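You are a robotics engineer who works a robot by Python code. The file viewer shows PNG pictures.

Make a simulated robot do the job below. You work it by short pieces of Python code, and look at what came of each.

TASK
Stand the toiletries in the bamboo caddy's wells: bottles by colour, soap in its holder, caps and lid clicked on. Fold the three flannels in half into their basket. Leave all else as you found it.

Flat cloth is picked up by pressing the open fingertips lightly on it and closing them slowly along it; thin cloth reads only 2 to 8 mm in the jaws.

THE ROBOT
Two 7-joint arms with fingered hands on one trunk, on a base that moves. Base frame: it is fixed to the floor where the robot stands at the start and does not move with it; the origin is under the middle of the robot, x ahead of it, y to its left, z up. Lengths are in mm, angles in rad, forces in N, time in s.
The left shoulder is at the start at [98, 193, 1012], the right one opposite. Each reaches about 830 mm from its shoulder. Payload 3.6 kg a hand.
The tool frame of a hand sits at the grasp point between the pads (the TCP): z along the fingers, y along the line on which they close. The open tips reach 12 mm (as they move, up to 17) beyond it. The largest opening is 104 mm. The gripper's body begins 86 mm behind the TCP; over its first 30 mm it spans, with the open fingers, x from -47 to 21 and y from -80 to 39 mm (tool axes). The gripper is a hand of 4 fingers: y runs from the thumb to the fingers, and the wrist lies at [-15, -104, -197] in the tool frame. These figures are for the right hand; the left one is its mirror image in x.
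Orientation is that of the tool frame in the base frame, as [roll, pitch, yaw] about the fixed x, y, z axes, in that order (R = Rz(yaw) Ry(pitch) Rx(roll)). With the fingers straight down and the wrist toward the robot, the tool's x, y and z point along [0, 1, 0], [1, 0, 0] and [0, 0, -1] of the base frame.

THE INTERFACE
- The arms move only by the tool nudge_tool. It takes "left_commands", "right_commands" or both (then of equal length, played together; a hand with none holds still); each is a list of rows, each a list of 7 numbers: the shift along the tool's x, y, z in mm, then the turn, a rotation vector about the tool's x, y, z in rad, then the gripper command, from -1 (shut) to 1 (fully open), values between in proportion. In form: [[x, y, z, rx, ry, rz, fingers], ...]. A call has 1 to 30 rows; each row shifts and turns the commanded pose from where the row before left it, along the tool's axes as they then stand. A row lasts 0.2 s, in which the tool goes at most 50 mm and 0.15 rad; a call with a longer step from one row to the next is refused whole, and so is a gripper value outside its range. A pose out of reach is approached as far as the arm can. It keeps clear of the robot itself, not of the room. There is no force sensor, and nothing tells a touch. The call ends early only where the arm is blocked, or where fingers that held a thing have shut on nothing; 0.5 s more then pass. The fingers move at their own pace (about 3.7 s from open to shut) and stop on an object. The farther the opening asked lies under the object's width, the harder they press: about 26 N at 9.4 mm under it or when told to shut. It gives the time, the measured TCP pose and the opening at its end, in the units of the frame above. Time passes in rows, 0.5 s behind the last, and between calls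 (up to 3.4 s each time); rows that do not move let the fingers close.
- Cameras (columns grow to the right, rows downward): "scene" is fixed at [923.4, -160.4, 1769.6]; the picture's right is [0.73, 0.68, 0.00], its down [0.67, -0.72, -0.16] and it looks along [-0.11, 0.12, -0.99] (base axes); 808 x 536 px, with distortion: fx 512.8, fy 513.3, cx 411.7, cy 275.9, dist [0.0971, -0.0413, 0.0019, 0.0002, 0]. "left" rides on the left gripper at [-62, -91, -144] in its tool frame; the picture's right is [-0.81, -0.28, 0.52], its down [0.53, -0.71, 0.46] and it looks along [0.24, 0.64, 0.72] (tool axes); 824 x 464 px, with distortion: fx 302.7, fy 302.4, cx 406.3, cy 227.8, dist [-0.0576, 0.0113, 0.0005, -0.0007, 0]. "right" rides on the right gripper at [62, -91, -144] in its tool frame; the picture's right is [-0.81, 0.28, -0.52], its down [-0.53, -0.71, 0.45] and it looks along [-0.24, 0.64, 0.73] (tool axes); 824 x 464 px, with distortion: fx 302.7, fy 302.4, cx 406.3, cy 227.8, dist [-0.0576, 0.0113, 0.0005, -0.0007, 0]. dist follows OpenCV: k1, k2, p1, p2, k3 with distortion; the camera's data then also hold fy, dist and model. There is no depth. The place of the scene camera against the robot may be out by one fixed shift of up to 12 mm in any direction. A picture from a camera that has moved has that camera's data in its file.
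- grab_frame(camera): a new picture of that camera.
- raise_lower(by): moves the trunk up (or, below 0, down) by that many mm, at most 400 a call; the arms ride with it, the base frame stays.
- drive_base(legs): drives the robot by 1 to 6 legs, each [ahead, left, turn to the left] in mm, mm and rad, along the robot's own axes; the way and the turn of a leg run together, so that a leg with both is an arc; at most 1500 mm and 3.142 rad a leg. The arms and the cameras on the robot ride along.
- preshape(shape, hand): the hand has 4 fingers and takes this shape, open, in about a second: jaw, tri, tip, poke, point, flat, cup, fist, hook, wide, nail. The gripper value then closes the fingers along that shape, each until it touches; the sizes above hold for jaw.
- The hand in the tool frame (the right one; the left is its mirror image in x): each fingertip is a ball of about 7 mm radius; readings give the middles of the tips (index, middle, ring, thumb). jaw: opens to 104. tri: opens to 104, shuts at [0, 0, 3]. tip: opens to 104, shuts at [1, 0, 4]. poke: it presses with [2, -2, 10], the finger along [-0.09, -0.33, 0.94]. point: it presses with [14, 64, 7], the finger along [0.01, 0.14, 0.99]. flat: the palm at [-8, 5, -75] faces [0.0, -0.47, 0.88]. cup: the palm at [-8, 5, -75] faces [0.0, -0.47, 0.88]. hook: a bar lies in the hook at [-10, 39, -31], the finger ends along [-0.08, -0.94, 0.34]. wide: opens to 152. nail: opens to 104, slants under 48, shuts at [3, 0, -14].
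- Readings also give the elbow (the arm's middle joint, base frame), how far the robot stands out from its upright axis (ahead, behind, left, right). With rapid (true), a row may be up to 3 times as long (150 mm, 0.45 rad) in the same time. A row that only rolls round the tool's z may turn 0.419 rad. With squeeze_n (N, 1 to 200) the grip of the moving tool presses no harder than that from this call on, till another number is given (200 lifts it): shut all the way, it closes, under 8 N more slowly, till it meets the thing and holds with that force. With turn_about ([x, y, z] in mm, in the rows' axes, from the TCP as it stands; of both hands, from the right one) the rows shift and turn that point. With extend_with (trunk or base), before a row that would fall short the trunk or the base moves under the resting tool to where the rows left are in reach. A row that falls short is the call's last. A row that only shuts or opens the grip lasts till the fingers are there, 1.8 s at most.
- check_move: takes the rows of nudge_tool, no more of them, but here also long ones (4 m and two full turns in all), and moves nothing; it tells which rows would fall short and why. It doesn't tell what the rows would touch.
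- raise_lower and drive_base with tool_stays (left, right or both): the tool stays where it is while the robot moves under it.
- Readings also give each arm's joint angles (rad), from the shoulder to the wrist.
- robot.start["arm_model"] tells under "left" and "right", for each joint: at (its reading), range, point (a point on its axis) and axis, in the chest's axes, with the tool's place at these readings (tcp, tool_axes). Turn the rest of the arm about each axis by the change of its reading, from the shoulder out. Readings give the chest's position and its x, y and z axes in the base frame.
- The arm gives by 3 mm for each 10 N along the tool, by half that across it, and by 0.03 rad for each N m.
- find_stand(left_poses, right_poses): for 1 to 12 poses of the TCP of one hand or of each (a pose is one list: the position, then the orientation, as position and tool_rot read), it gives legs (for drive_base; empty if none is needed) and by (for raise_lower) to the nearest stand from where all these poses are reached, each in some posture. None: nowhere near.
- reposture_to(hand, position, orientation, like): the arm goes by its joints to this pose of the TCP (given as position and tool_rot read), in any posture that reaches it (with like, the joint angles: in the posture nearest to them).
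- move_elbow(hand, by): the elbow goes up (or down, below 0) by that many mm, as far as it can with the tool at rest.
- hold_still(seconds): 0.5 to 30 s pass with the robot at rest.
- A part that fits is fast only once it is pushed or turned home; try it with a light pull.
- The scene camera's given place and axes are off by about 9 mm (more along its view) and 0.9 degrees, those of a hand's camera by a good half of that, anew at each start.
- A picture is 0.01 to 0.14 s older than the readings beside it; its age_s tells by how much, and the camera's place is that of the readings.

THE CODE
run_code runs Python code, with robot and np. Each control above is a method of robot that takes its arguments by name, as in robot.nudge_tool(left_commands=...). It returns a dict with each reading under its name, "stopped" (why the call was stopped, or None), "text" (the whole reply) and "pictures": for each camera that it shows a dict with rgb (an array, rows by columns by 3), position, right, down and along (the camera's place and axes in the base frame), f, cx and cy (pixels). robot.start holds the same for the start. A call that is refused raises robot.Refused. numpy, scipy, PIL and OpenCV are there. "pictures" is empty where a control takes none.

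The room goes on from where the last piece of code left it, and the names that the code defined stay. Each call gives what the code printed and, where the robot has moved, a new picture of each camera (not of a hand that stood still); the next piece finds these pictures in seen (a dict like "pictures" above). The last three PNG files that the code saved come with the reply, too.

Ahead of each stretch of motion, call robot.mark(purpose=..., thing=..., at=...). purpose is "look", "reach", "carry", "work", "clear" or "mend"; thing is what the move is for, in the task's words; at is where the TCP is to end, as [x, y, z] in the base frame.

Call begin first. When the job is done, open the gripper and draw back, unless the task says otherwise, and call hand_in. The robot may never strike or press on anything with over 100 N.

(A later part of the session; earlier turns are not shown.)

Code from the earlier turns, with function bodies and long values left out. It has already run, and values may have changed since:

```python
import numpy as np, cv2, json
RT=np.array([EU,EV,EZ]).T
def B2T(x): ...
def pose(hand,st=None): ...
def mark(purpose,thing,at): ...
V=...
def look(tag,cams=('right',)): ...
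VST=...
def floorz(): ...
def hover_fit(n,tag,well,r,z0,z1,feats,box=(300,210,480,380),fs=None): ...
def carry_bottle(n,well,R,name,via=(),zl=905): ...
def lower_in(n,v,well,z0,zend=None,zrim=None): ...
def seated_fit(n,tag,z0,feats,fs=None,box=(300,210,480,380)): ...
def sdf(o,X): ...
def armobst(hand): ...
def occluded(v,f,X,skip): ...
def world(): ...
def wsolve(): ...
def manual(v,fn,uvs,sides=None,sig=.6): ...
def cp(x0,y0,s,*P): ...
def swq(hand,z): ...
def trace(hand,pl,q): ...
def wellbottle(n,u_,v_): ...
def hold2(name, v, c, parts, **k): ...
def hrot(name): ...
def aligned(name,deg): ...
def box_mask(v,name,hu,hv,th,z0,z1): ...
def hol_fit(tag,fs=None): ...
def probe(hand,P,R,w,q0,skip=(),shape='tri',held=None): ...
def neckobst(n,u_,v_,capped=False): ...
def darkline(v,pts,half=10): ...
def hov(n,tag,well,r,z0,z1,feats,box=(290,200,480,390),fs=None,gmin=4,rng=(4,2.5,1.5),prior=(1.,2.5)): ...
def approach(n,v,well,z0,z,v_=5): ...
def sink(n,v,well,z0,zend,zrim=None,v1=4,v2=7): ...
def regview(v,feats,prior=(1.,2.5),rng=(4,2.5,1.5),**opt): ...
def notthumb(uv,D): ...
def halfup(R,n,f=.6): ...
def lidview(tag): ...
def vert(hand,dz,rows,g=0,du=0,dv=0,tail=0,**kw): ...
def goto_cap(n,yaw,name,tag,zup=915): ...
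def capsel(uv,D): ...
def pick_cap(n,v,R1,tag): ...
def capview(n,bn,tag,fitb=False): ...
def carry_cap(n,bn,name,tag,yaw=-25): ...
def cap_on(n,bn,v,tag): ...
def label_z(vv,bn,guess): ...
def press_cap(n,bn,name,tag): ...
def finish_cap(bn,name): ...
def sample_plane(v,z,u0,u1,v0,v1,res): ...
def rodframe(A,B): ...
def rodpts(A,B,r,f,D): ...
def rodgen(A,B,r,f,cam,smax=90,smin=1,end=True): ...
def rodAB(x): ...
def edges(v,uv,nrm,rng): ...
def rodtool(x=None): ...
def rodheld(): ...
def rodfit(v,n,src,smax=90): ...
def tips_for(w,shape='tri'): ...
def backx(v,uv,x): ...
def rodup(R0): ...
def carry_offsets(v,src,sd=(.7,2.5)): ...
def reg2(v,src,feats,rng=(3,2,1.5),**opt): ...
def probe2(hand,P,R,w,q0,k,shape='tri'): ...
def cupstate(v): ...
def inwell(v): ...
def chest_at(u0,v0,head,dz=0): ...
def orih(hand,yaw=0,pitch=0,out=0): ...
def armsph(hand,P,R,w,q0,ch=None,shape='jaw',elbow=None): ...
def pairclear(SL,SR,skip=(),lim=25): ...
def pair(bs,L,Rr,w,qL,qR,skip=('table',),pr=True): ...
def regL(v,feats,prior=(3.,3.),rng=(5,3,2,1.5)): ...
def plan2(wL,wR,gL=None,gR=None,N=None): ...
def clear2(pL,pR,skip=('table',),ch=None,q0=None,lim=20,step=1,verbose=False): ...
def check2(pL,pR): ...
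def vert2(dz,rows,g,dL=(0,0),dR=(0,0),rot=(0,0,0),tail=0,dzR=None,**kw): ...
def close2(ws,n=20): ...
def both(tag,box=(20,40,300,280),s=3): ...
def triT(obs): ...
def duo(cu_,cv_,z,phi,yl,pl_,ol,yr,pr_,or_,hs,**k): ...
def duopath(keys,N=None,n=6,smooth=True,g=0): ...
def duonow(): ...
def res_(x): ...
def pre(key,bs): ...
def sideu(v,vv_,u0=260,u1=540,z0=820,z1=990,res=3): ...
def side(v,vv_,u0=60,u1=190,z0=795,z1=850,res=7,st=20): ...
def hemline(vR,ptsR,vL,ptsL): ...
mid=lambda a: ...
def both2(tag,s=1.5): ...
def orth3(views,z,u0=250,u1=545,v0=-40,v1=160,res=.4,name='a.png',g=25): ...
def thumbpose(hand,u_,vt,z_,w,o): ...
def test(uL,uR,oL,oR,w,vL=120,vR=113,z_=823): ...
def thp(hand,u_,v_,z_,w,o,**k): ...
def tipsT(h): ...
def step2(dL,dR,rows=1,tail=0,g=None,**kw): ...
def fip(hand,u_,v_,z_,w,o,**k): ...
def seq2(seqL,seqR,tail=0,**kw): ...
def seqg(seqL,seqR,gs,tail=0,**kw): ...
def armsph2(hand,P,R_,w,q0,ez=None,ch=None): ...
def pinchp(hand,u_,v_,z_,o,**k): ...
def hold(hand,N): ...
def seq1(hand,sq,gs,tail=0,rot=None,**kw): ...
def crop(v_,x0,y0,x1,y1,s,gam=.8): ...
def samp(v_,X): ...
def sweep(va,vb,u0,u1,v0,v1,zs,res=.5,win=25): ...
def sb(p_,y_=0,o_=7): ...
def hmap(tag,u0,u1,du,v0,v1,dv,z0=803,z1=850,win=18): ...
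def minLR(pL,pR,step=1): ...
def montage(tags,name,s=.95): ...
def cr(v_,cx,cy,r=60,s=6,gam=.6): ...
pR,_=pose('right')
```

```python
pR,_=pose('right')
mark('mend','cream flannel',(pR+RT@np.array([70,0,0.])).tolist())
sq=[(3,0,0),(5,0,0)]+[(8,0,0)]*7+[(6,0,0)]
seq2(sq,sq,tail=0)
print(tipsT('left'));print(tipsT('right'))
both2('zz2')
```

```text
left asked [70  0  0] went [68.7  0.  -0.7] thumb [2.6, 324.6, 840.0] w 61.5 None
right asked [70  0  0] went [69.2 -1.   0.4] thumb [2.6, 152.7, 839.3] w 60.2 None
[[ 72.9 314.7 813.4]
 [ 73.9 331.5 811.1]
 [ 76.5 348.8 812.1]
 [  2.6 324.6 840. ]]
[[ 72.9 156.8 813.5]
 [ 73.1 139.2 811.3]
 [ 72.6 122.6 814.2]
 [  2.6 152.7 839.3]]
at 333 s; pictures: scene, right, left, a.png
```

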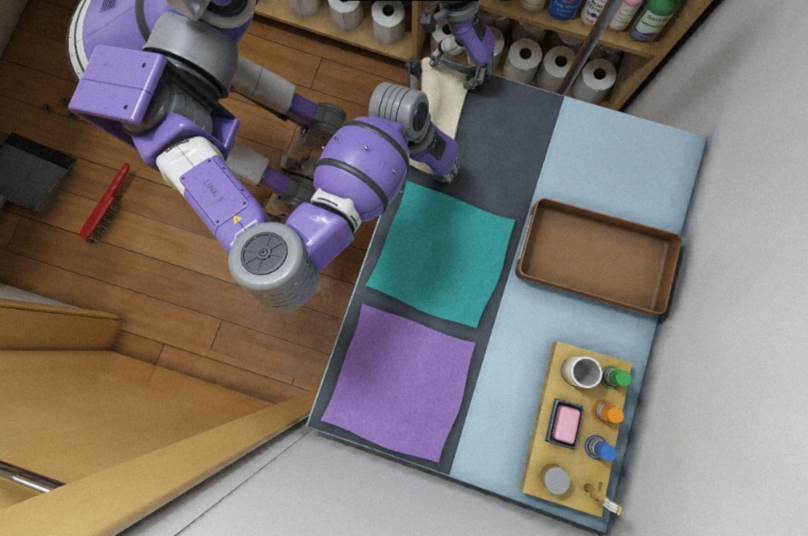

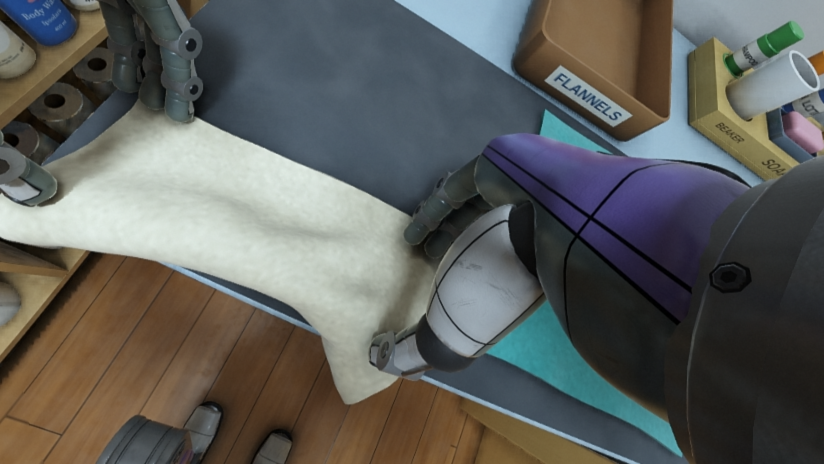

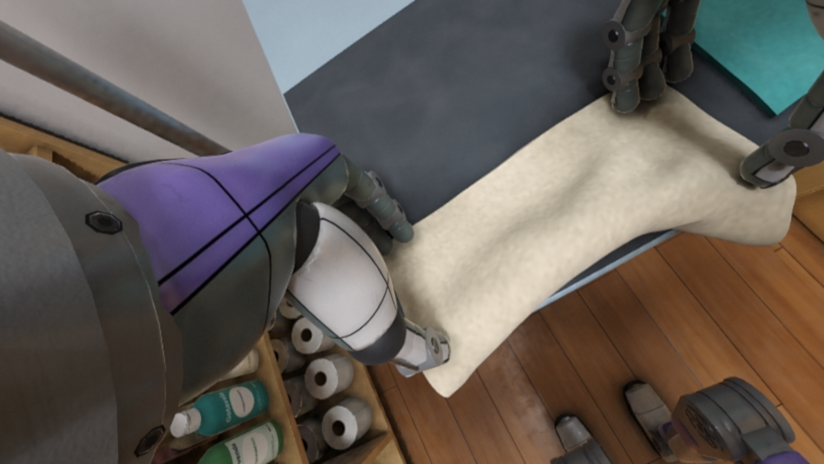

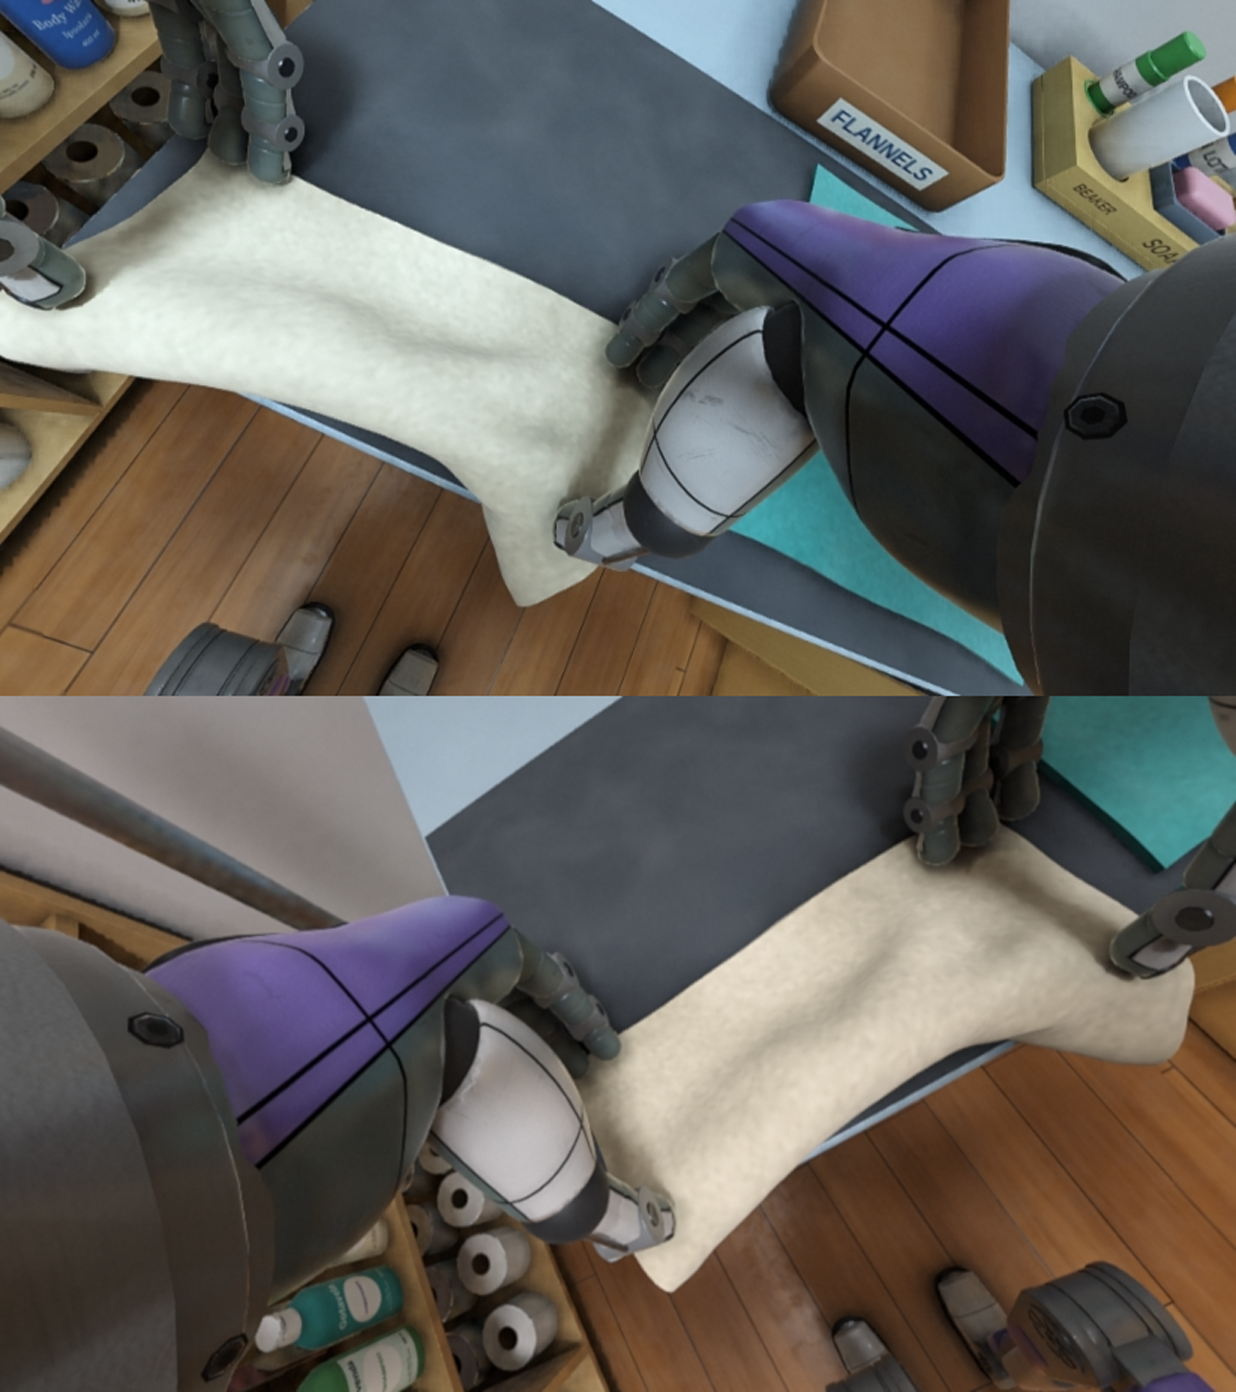

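```python
hmap('zz2',-40,90,10,120,360,20,z0=770,z1=850,win=18)
orth3(['L_zz2','R_zz2'],808,-70,130,100,380,.35)
```

```text
360   340   320   300   280   260   240   220   200   180   160   140   120
 90 -29/5  22/4  39/4  11/5  41/3  -1/4  11/5   6/5 -16/5  -9/6 -24/4 -12/2   7/4
 80   4/2  40/5  33/3  13/6  22/6  22/6  27/7  29/7   8/7   5/7  43/4  34/4  -3/5
 70 -15/2  36/5  -8/4   9/6  34/7  42/8  40/9  45/8  37/6   5/5  -8/4  24/5  37/4
 60  39/4   8/5   9/6  19/5  46/6  49/8  49/7  49/6   8/4  47/4   6/6   3/5  -8/3
 50  20/5  12/2  -2/4  10/5   9/4   9/4  37/3   9/4  24/5  25/4  10/5   7/7  20/4
 40  24/2  21/3  16/7  14/5  17/4  38/6  -9/4  25/7  25/7  20/7  45/7  10/8  18/3
 30 -30/2  19/4  20/6  20/3  26/5  40/6  33/4  33/5  30/6  23/4  47/6  14/7 -28/7
 20 -26/4  22/1  26/5 -12/5  34/6  35/7  37/6  35/7  32/5  30/6  25/8  21/5 -26/4
 10 -30/3 -20/4  -9/3  34/7  36/8  35/8  36/9  33/8  10/7  31/6  28/7  40/4 -30/4
  0 -29/3  11/2  33/2  33/8  22/8  21/7  37/7   1/7  11/8  27/6  28/7  19/2 -30/3
-10  14/2  24/4  37/6  21/8  23/5 -21/6 -11/7 -28/6 -20/7   9/6  23/5  23/7 -30/1
-20  -6/1  17/7  14/7  13/2  46/3 -16/3   6/5   6/5  47/4  -6/2  17/6  20/6 -23/2
-30 -11/2 -30/3 -25/3 -11/6  48/4  18/4   6/6  41/5  46/5  15/4  10/7  11/4 -16/1
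-40 -17/0   3/2 -25/3   3/5  30/5  30/5  25/6  15/4 -20/6  14/5 -18/3  10/3 -16/3
at 333 s; pictures: a.png
```

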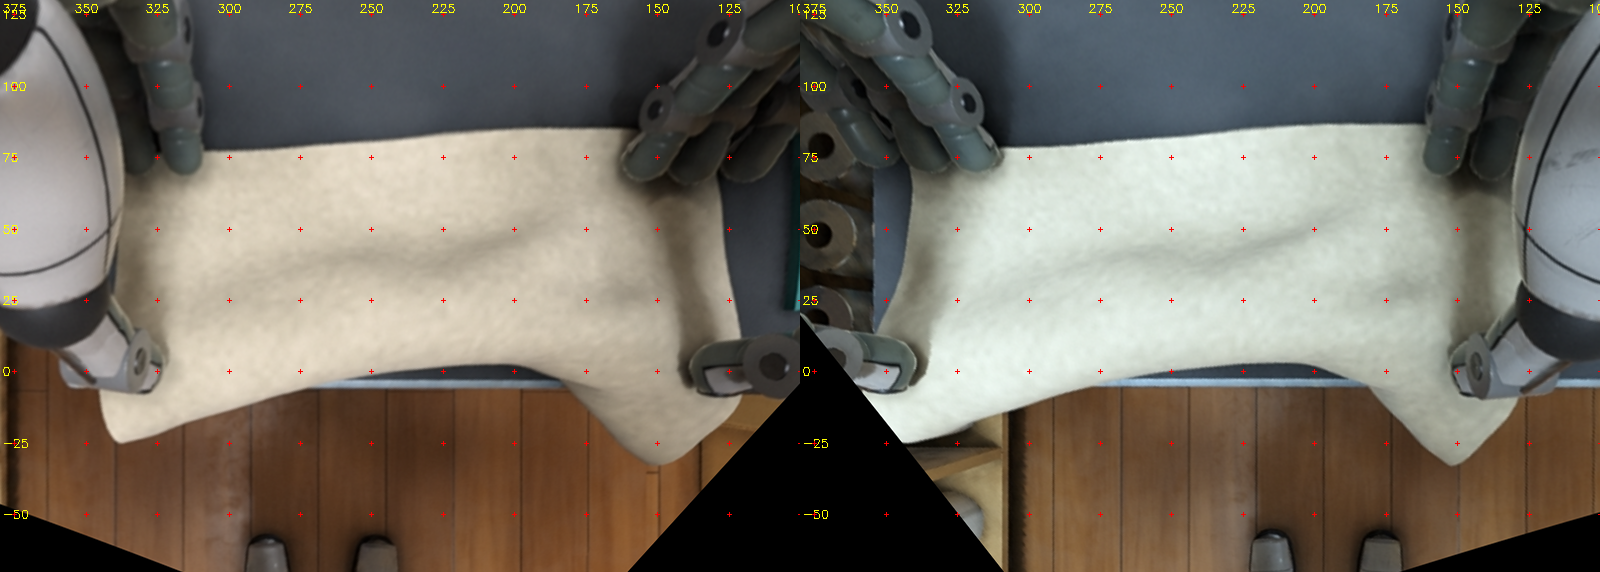

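```python
pR,_=pose('right')
mark('mend','cream flannel',(pR+RT@np.array([70,0,0.])).tolist())
sq=[(3,0,0),(5,0,0)]+[(8,0,0)]*7+[(6,0,0)]
seq2(sq,sq,tail=0)
print(tipsT('left'));print(tipsT('right'))
both2('zz3');hmap('zz3',-20,160,10,120,360,20,z0=790,z1=850,win=18)
orth3(['L_zz3','R_zz3'],808,-50,190,100,380,.35,'b.png')
```

```text
left asked [70  0  0] went [70.1  0.3  0.2] thumb [72.7, 324.8, 840.2] w 61.7 None
right asked [70  0  0] went [69.6 -0.6  0.3] thumb [72.3, 152.2, 839.6] w 60.2 None
[[142.9 315.  813.6]
 [144.6 331.6 811.5]
 [146.5 349.1 812.2]
 [ 72.7 324.8 840.2]]
[[142.8 154.  813.8]
 [142.8 138.5 811.6]
 [142.2 121.9 814.5]
 [ 72.3 152.2 839.6]]
      360   340   320   300   280   260   240   220   200   180   160   140   120
160  -8/4  21/3  49/3   8/6   3/5   3/6   8/6   6/7  -8/7  -7/8 -10/5  -1/3   7/5
150   6/3  39/4  33/4  14/8  13/8  21/8  21/9   8/8  10/8   5/8   2/6  33/4  44/5
140  10/4  40/4  12/5   8/8  26/9  30/9  33/8  48/8   6/8   4/8   0/5  25/4  41/3
130  33/4   5/5   8/8   7/8   7/7   6/8   6/8   6/7   5/7   4/7   3/7   3/6  -9/4
120  -4/4  36/5   9/8   7/9   6/9   6/8   6/8   5/8   5/8   4/8   3/8   1/9  -9/2
110  22/3  10/5   9/9   7/9   6/9   6/9   5/9   5/8   5/8   5/8   4/9   2/9  -3/4
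100  13/5   9/5   8/8   7/9   7/9   6/9   6/9   5/9   5/9   4/9   4/8   1/8  20/4
 90  38/1  26/1   8/8   7/9   7/9   6/9   6/9   6/9   6/8   5/9   4/8   4/7  35/4
 80  49/0  -1/3   7/8   7/9   7/9   7/9   7/8   8/7   8/7   7/8   6/8  43/4 -10/2
 70  -2/2  44/2  10/6   8/9  18/8  18/9  13/7  13/7  14/7  10/8   9/8  23/2   1/1
 60  12/1  16/5  26/6  25/6  25/7  24/8  21/8  19/7  17/8  13/8  13/7  26/6  12/5
 50   5/0 -10/3  35/4  33/8  29/7  28/8  25/7  22/9  20/8  17/8  18/8  17/7   1/4
 40 -10/0  -7/4  17/3  35/9  33/8  48/8  26/8  24/8  22/8  21/8  20/8  -8/3 -10/2
 30  43/0 -10/3  16/5  36/8  42/9  41/8  26/8  35/9  21/8  21/7  21/7   8/1  46/0
 20  23/0  -6/4   8/5  12/4  44/6  -6/8  49/8  48/8  49/7   9/7  15/5  -9/3  28/0
 10   2/0  -6/0  -2/3  18/5  18/5   3/6   2/7  36/8  31/8  36/5   7/8 -10/2   8/0
  0 -10/0  -2/0 -10/2  -1/5  31/4  -5/4  16/5   7/6   2/6  39/5  14/6 -10/1   2/0
-10 -10/0  -8/0  13/0  22/7   8/4  27/3  16/5  -6/5  -8/3  -8/2  12/2   4/0  13/0
-20 -10/0 -10/0 -10/0  10/2  16/1  19/3  -6/5  -5/2  -6/1 -10/0   6/0  -4/0 -10/0
at 335 s; pictures: scene, right, left, a.png, b.png
```

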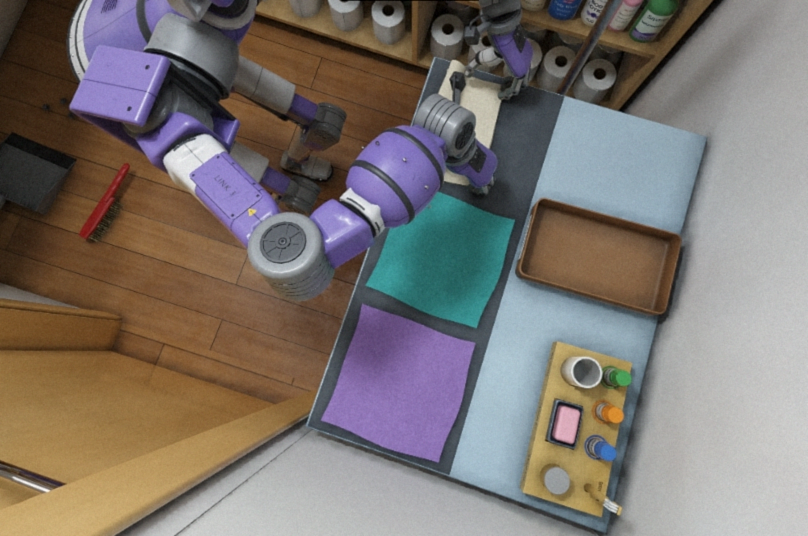

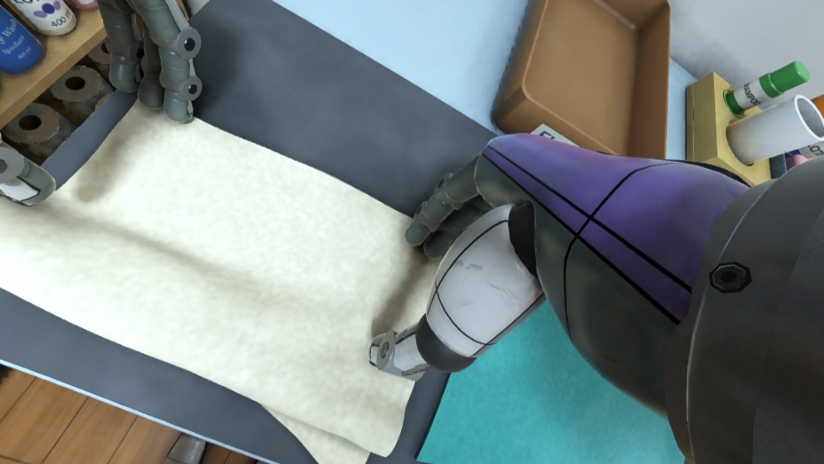

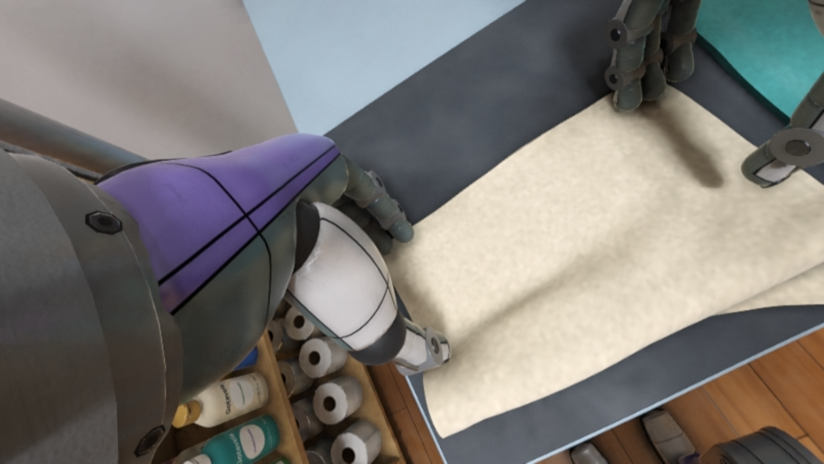

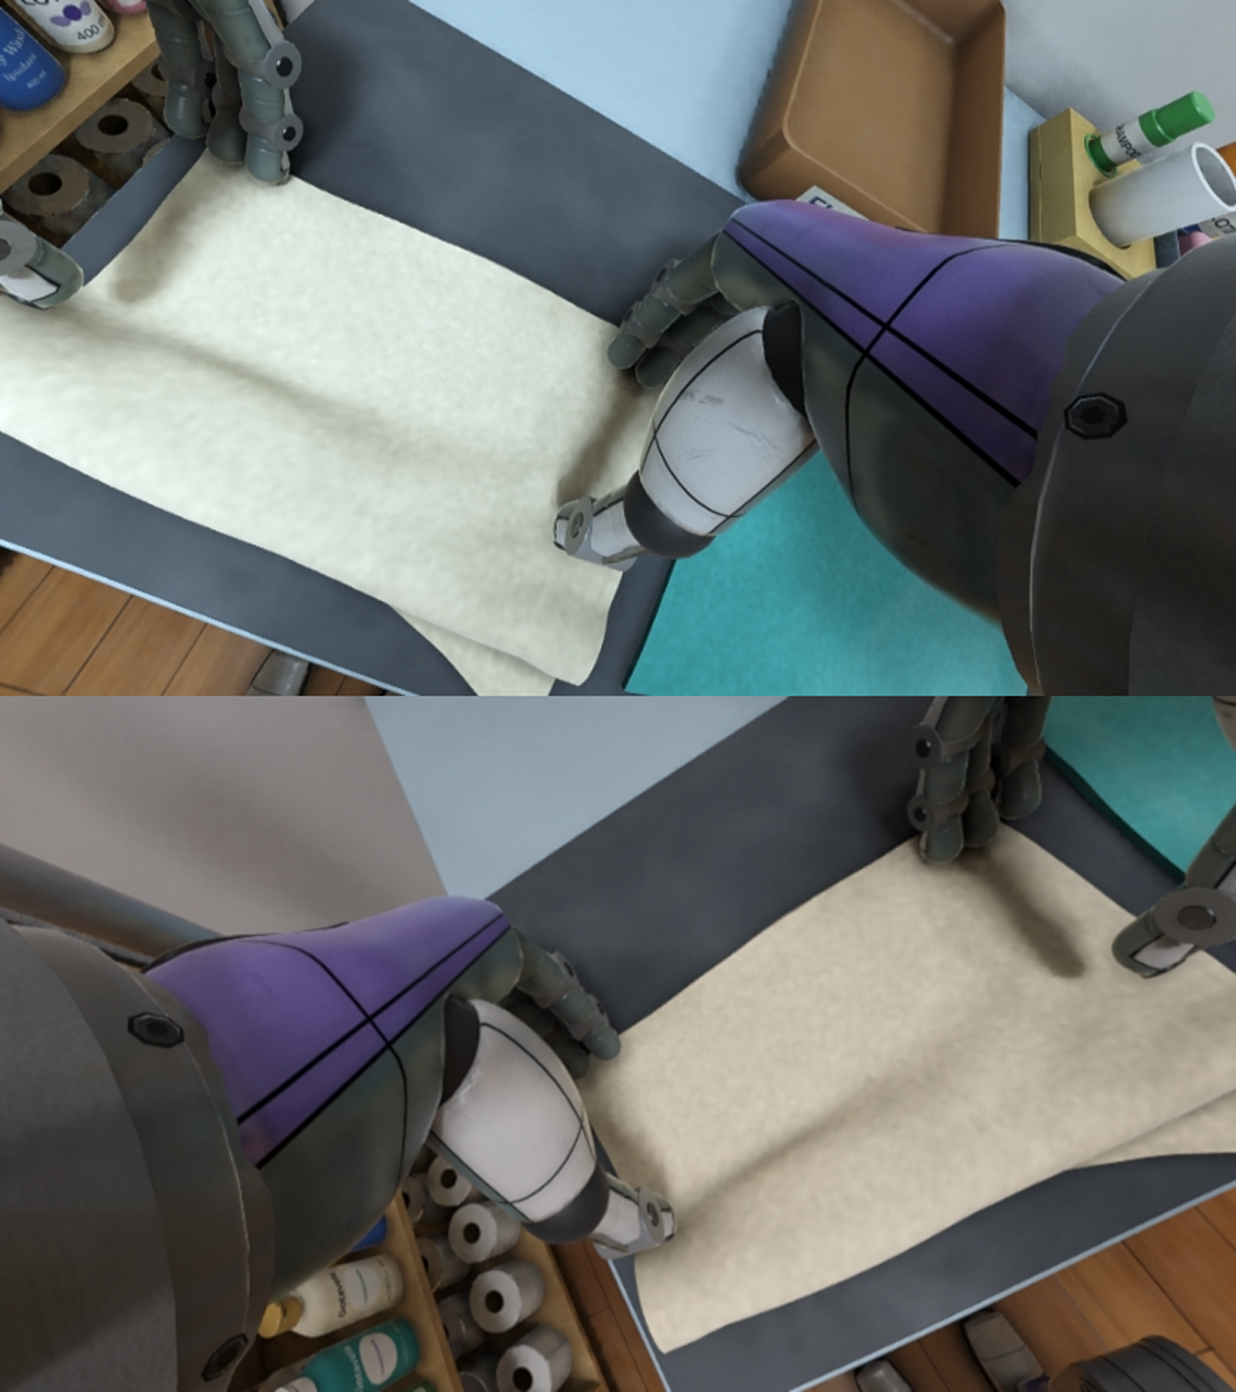

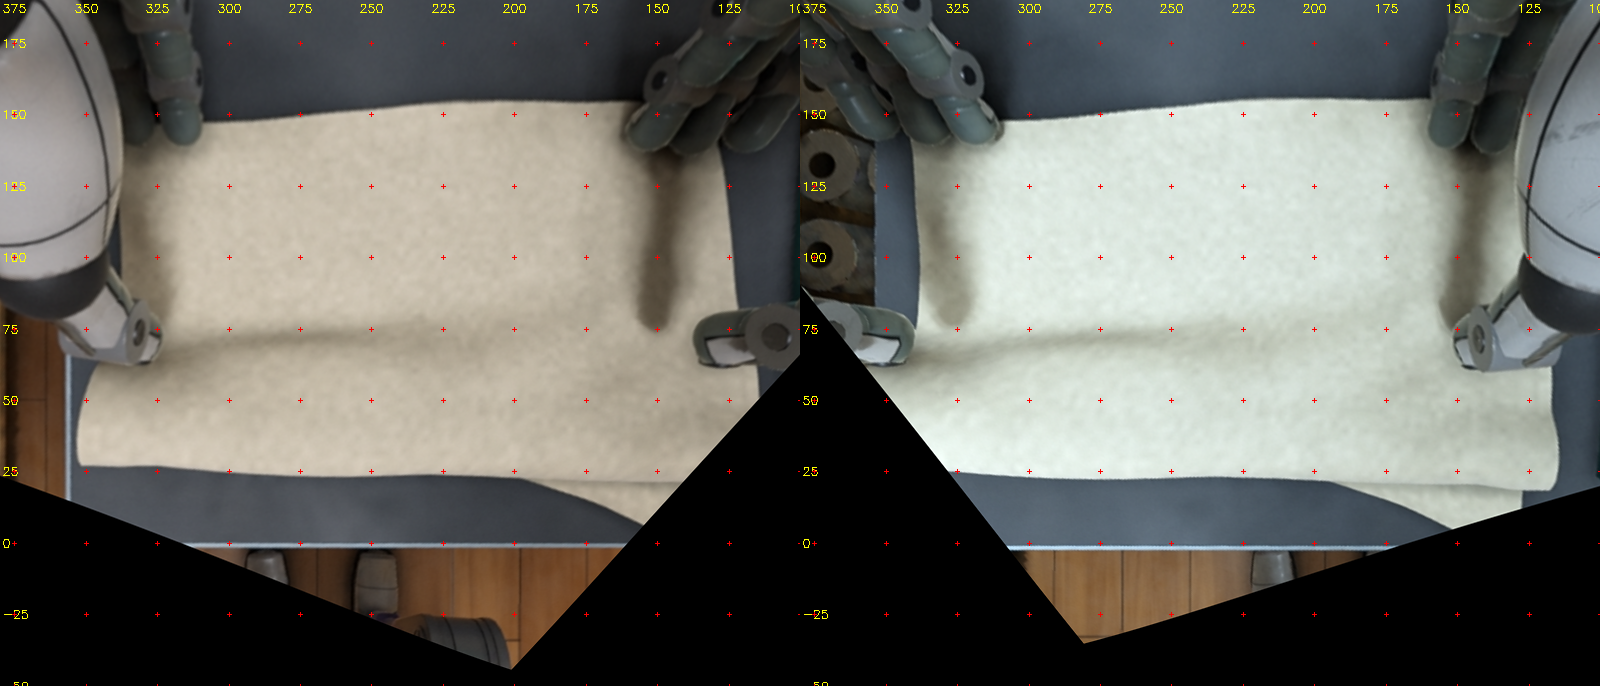

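```python
pR,_=pose('right')
mark('mend','cream flannel',(pR+RT@np.array([78,0,0.])).tolist())
sq=[(3,0,0),(5,0,0)]+[(8,0,0)]*8+[(6,0,0)]
seq2(sq,[(a,.25,0) for a,_,_ in sq],tail=0)
print(tipsT('left'));print(tipsT('right'))
both2('zz4');hmap('zz4',40,230,10,120,360,20,z0=790,z1=850,win=18)
orth3(['L_zz4','R_zz4','S_zz4'],806,-20,270,100,380,.5,'b.png')
```

```text
left asked [78  0  0] went [77.8 -0.2  0.2] thumb [150.5, 324.6, 840.4] w 61.0 None
right asked [78.    2.75  0.  ] went [78.   2.5 -0.2] thumb [150.3, 154.7, 839.5] w 60.2 None
[[220.7 314.8 813.7]
 [222.3 331.4 811.7]
 [224.2 349.  812.4]
 [150.5 324.6 840.4]]
[[220.8 158.6 812.9]
 [221.4 141.5 812.3]
 [220.2 124.6 814.2]
 [150.3 154.7 839.5]]
      360   340   320   300   280   260   240   220   200   180   160   140   120
230   5/3  -1/5  32/5  12/7   9/6  15/7  23/7  24/7   2/7  -4/7  27/5  34/5  -5/6
220   3/2  37/3  12/5   8/8  26/8  33/9  32/9  39/8   7/7   5/7   0/5  23/4  13/3
210  37/5   6/5   8/7   8/7  39/8  44/8  43/8  49/8   6/7   4/7   2/6   3/6 -10/4
200  42/3   6/4   9/7   8/7   7/8   7/8   7/7   6/7   6/7   5/8   3/8   0/8  -7/4
190  16/4  34/3   9/8   8/8   7/8   7/8   6/8   6/7   5/8   5/8   4/9   2/9  -4/3
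180  -6/3  10/6   9/9   8/8   7/9   7/8   6/9   6/8   5/8   5/8   3/8   2/9  -1/3
170  36/2  29/3   8/8   8/8   8/9   7/8   6/9   6/8   5/8   5/8   4/9   4/7  26/3
160  -4/1  -1/3   8/8   8/9   7/9   7/9   6/9   6/9   5/9   5/9   5/8  42/3  28/0
150  15/3  48/1   6/5   8/9   7/9   6/9   6/9   6/9   6/9   5/9   4/8  45/2  29/0
140   2/1  10/5   8/5   8/9   8/9   7/9   6/9   6/9   5/9   5/9   4/7  21/5   4/4
130 -10/3  10/9   9/9   8/9   8/9   7/9   6/9   5/9   5/9   4/9   4/9   4/6   4/9
120 -10/5  10/6   9/8   8/8   7/9   7/9   7/9   5/9   5/9   5/8   4/9   3/9   2/5
110 -10/1 -10/3  14/5  11/7  12/8  10/8   8/8   8/6   9/8   8/8   4/8   2/7 -10/1
100 -10/0 -10/0   8/1  22/8  22/8  22/9  17/7  15/6  15/7  10/6   5/7   1/4  31/0
 90  10/0 -10/0 -10/1  -4/4  22/7  22/8  22/7  19/7  16/7   9/6   4/7  49/0  19/0
 80 -10/0  49/0 -10/4  16/4   9/6   9/6   9/6  12/1  12/3  43/5  17/5 -10/4  37/0
 70  16/0  32/0  -2/5  26/6  49/4   6/7   7/7  22/1 -10/2   2/3  16/2  -5/5 -10/0
 60  -6/0 -10/0  -1/2 -10/1 -10/1  -7/1   6/1  13/2  27/0  -3/0 -10/0 -10/0  -7/0
 50 -10/0  -8/0  13/0  35/0  11/0  32/0  37/0   9/0  -4/0  -3/0  20/0   0/0 -10/0
 40 -10/0 -10/0   5/0  26/0  -2/0   9/0  16/0   2/0   6/0 -10/0  11/0  -9/0 -10/0
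at 338 s; pictures: scene, right, left, a.png, b.png
```

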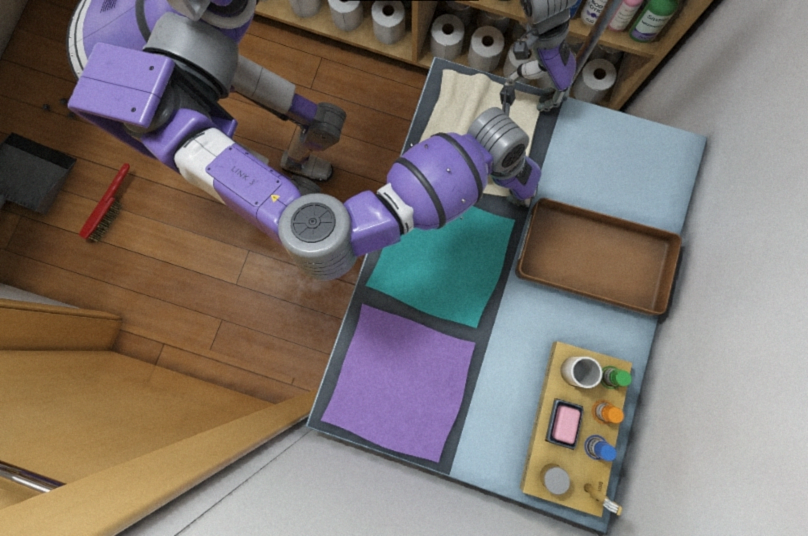

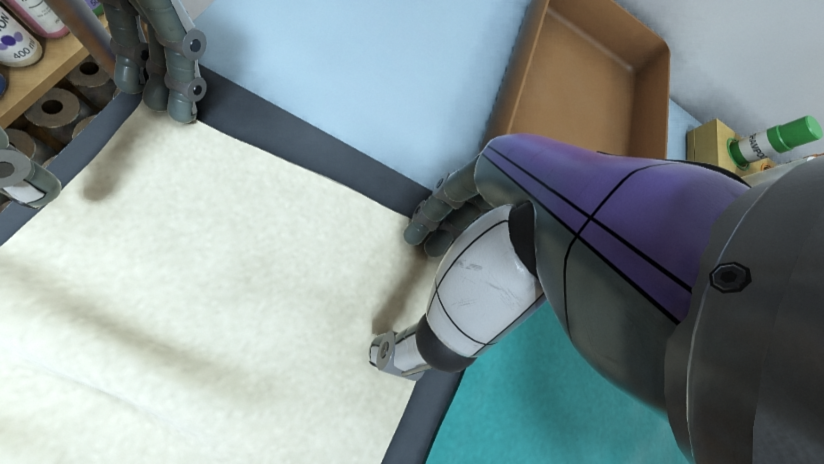

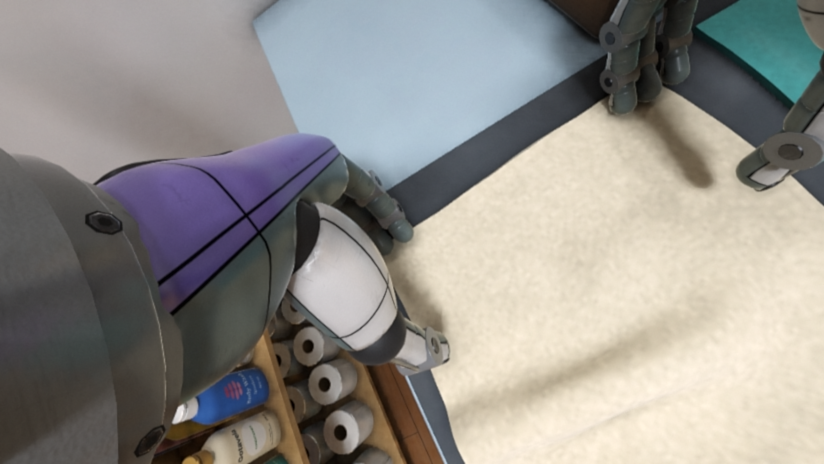

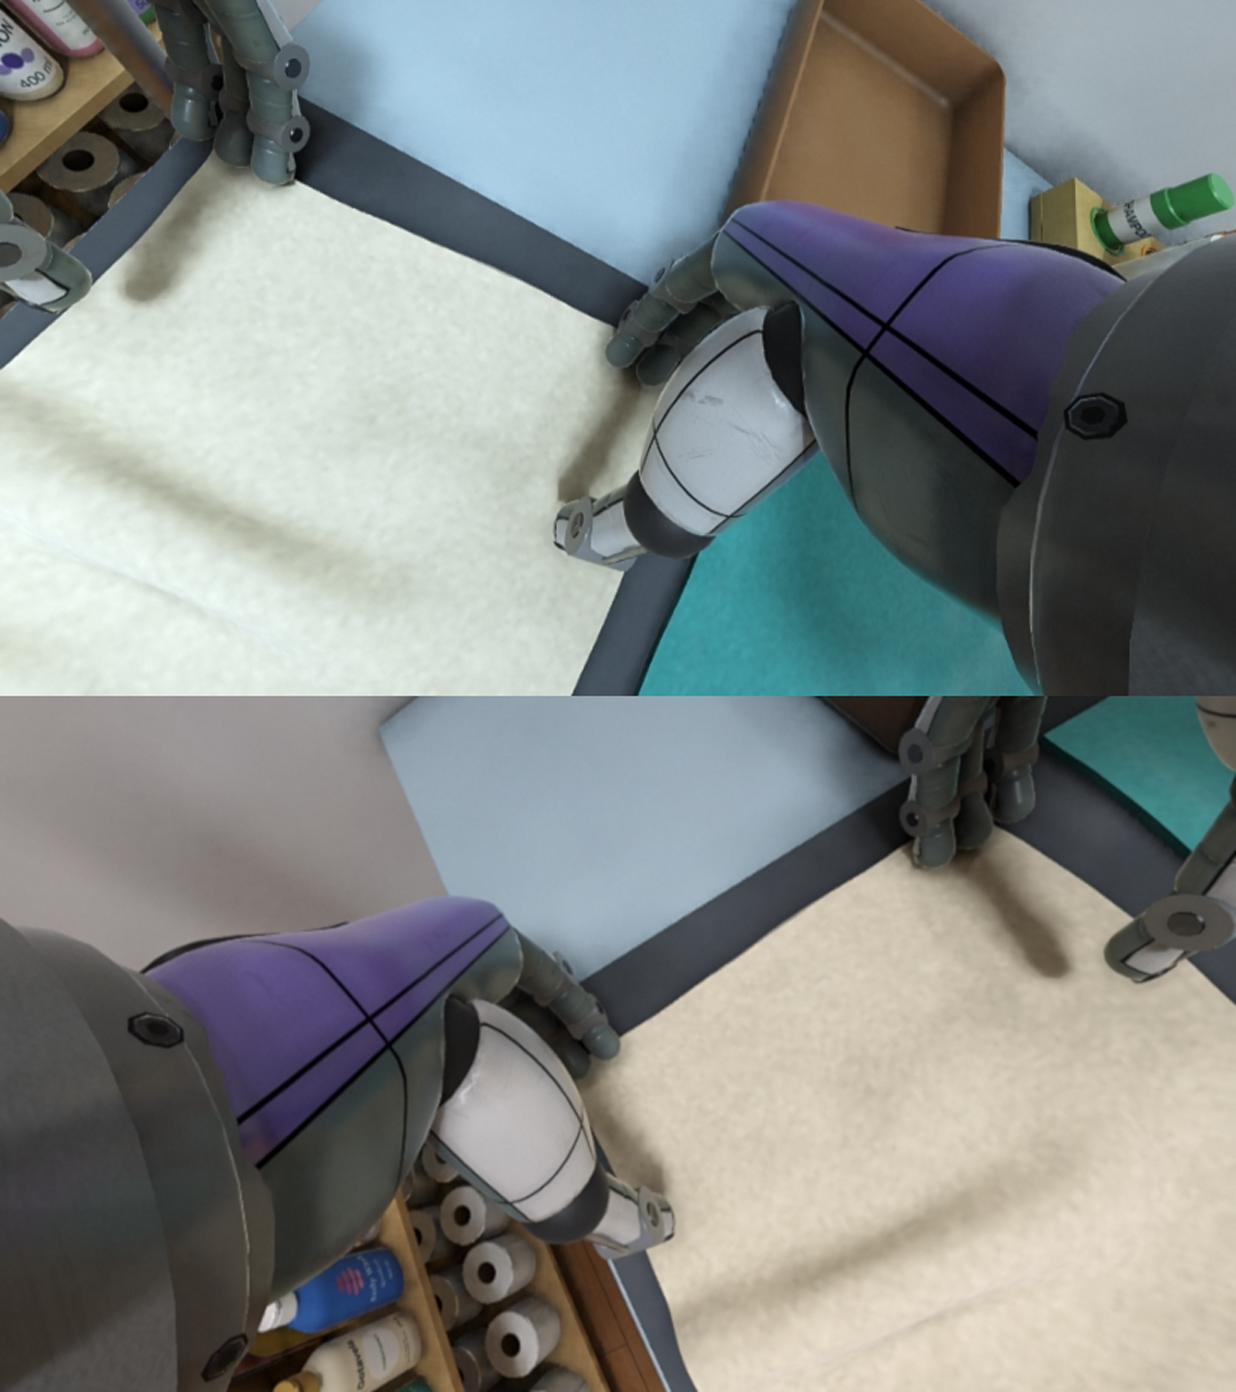

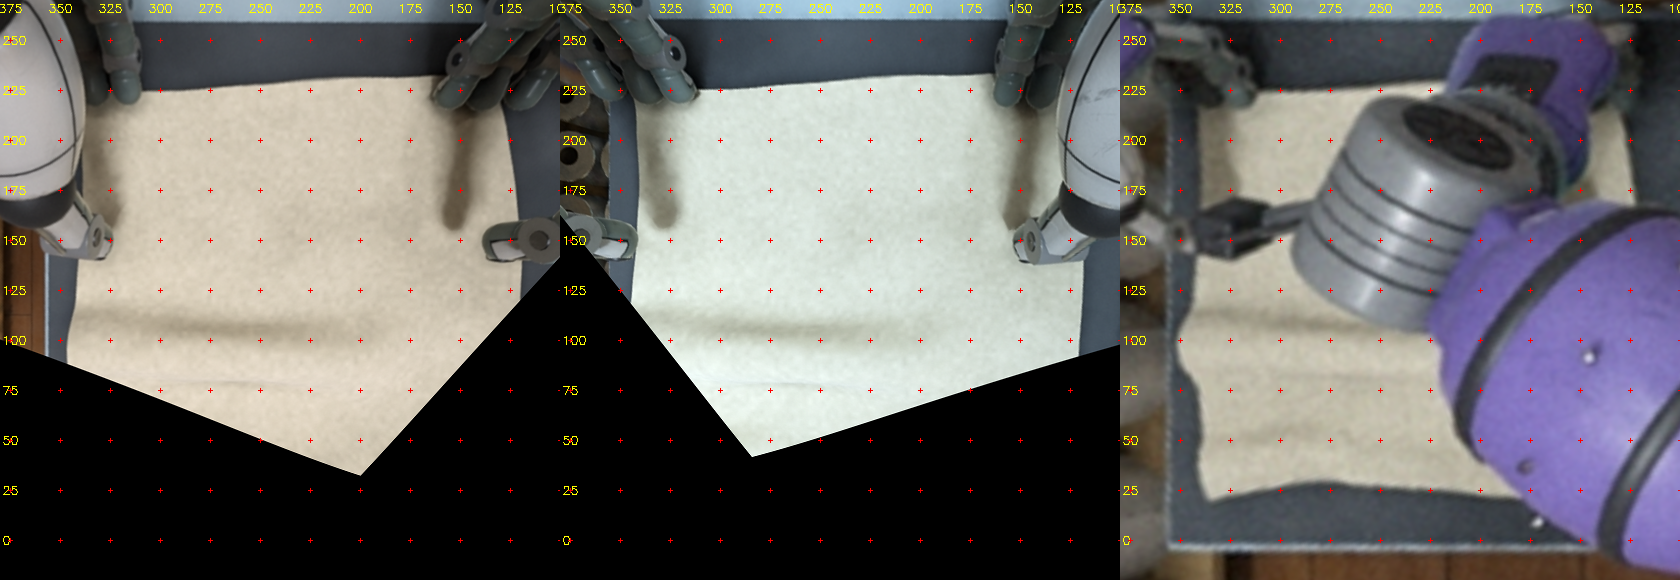

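```python
pR,_=pose('right')
mark('mend','cream flannel',(pR+RT@np.array([7,0,0.])).tolist())
seq2([(4,0,0),(6,0,0),(6,0,0),(3,0,0)],[(1.5,.5,0),(2,.5,0),(2,.5,0),(1.5,.5,0)],tail=0)
print(tipsT('left'));print(tipsT('right'))
look('zz5',('left','right','scene'));hmap('zz5',70,230,10,120,360,20,z0=790,z1=850,win=18)
orth3(['L_zz5','R_zz5','S_zz5'],806,-20,270,100,380,.5,'b.png')
```

```text
left asked [19  0  0] went [18.6 -0.8  0. ] thumb [169.0, 323.8, 840.4] w 60.9 None
right asked [7. 2. 0.] went [7.1 1.9 0. ] thumb [157.4, 156.6, 839.5] w 59.8 None
[[239.3 313.9 813.8]
 [241.  331.1 812. ]
 [242.8 348.  812.5]
 [169.  323.8 840.4]]
[[227.8 160.5 812.9]
 [227.2 143.1 812.5]
 [227.2 126.4 814.2]
 [157.4 156.6 839.5]]
      360   340   320   300   280   260   240   220   200   180   160   140   120
230  18/0   7/5   7/7   8/7  25/8  30/9  25/8  29/9  36/8   5/7  -2/4  31/4  -1/4
220  18/3   7/4   8/8   7/8   7/7   6/8   7/7   6/7  49/8   4/7   2/6  10/4 -10/2
210  -7/2  47/3   8/9   7/9   6/8   6/8   6/8   6/8   6/8   4/7   2/7   2/7  -8/5
200  40/3   9/6   7/9   7/9   6/9   6/8   5/9   5/7   5/8   4/8   3/8   2/7  45/1
190  16/5   4/2   7/9   7/9   6/9   6/9   6/9   5/8   5/8   4/8   2/8   1/8  26/4
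180  -3/1  -2/3   7/8   7/9   6/9   6/9   6/9   5/9   5/9   4/9   2/8   1/7  27/4
170  20/2   0/2   6/5   7/9   6/9   6/9   5/9   5/9   4/9   4/9   3/8   0/3  24/4
160   0/2  35/2   7/5   7/9   7/9   6/9   5/9   5/9   5/9   4/9   2/7  -2/2  24/2
150   1/3   9/9   8/8   7/9   7/9   6/9   5/9   5/9   5/9   4/9   2/5   5/1  12/1
140  -1/2   9/9   7/9   7/9   6/9   6/9   5/9   4/9   4/9   3/9   3/8   5/6   3/5
130 -10/3   9/9   7/8   6/8   6/9   6/9   5/9   4/9   4/9   3/9   3/9   2/9 -10/3
120 -10/3   4/4   7/8   7/8   6/9   5/8   5/8   4/9   4/9   3/9   2/9   0/6  36/0
110   9/0 -10/3   7/7   7/8   6/8   5/8   4/8   4/9   4/8   3/9   2/9  -2/1  36/0
100 -10/0 -10/4  16/4   7/6   6/7   6/7   5/8   4/8   4/8   3/8   1/5   6/0 -10/0
 90 -10/0  -5/5  21/4  42/1   7/3   6/7   5/7   4/7   3/7   2/6  -4/4  49/0  22/0
 80 -10/0 -10/0  15/0  -7/2   3/1  -8/2   5/7   4/5  49/2  29/5   4/5 -10/0  20/0
 70 -10/0   5/0  26/0  -9/0  25/0   5/0   4/3   3/4  -7/3  -4/0   1/1 -10/0  -2/0
at 339 s; pictures: scene, right, left, b.png
```

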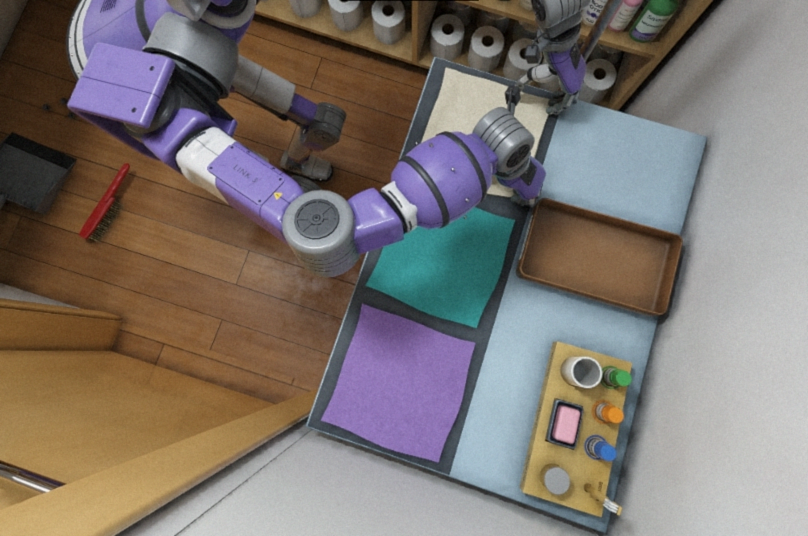

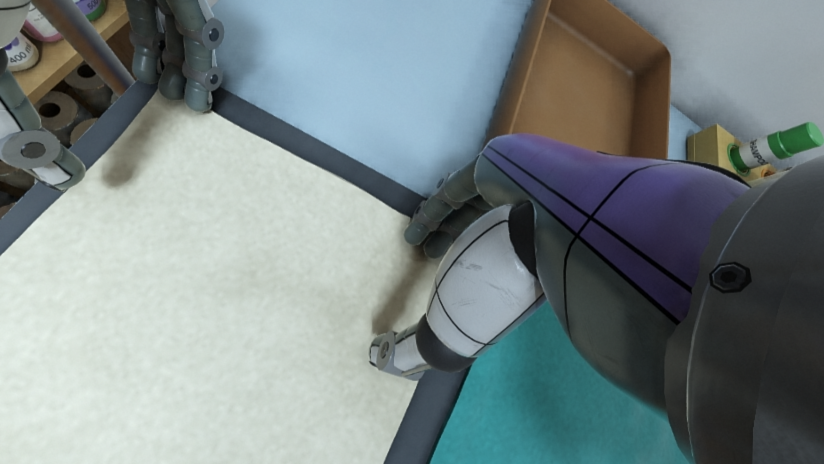

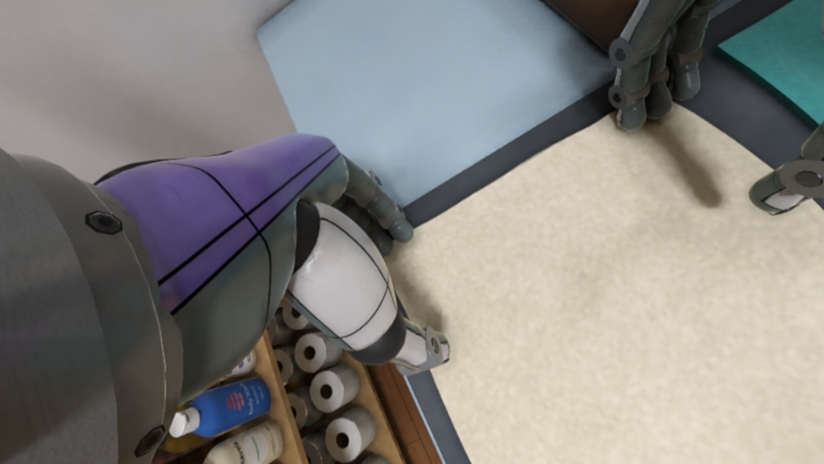

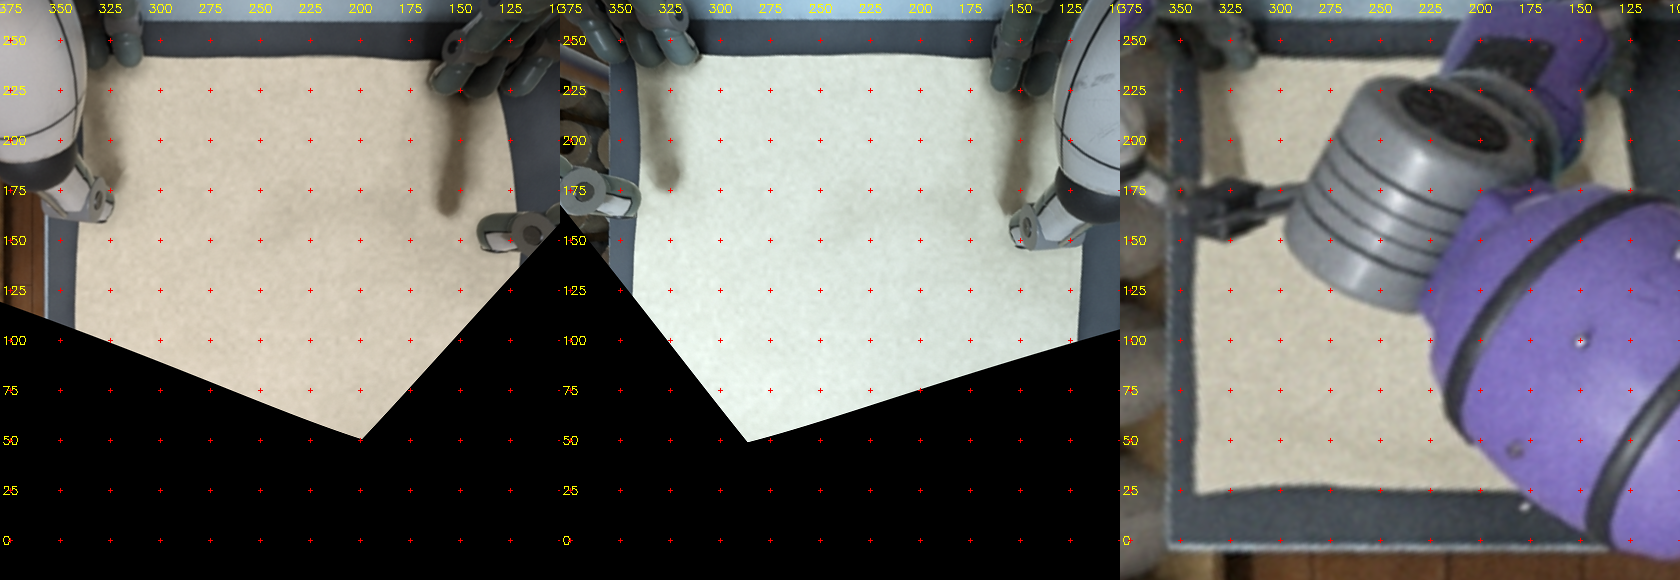

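```python
montage(['f7','f9','f10'],'a.png');montage(['f11','f12','f13'],'b.png');montage(['f15','f16','f17'],'c.png')
for k in ['f3','f5','f7','f8','f9','f10','f11','f12','f13','f15','f16','f17']:
    st=VST['R_'+k];print(k,[(B2T(np.array(st[h+'_position'])).round(1).tolist(),st[h+'_grip_width']) for h in('left','right')])
```

```text
f3 [([127.4, 308.7, 816.9], 45.2), ([127.0, 156.8, 816.8], 46.4)]
f5 [([127.4, 308.4, 816.8], 6.6), ([127.3, 157.2, 817.1], 7.3)]
f7 [([127.4, 308.3, 816.8], 24.7), ([130.6, 157.1, 816.1], 22.8)]
f8 [([127.2, 308.1, 816.2], 10.0), ([130.6, 156.9, 816.0], 12.8)]
f9 [([127.2, 308.5, 850.9], 7.1), ([129.3, 157.6, 851.0], 10.2)]
f10 [([126.9, 308.1, 930.2], 7.3), ([129.1, 157.8, 930.9], 10.2)]
f11 [([471.6, -23.0, 928.2], 6.0), ([322.2, -30.3, 927.5], 7.1)]
f12 [([475.0, 31.7, 867.6], 6.0), ([326.1, 26.5, 868.5], 6.8)]
f13 [([475.9, -4.9, 867.2], 6.0), ([326.5, -9.8, 868.1], 6.8)]
f15 [([473.7, 71.5, 829.2], 6.0), ([324.2, 66.6, 831.3], 6.8)]
f16 [([473.8, 74.1, 830.8], 31.6), ([324.3, 69.7, 832.4], 32.5)]
f17 [([471.8, 87.0, 892.0], 32.0), ([322.3, 81.6, 893.2], 32.3)]
at 339 s; pictures: a.png, b.png, c.png
```

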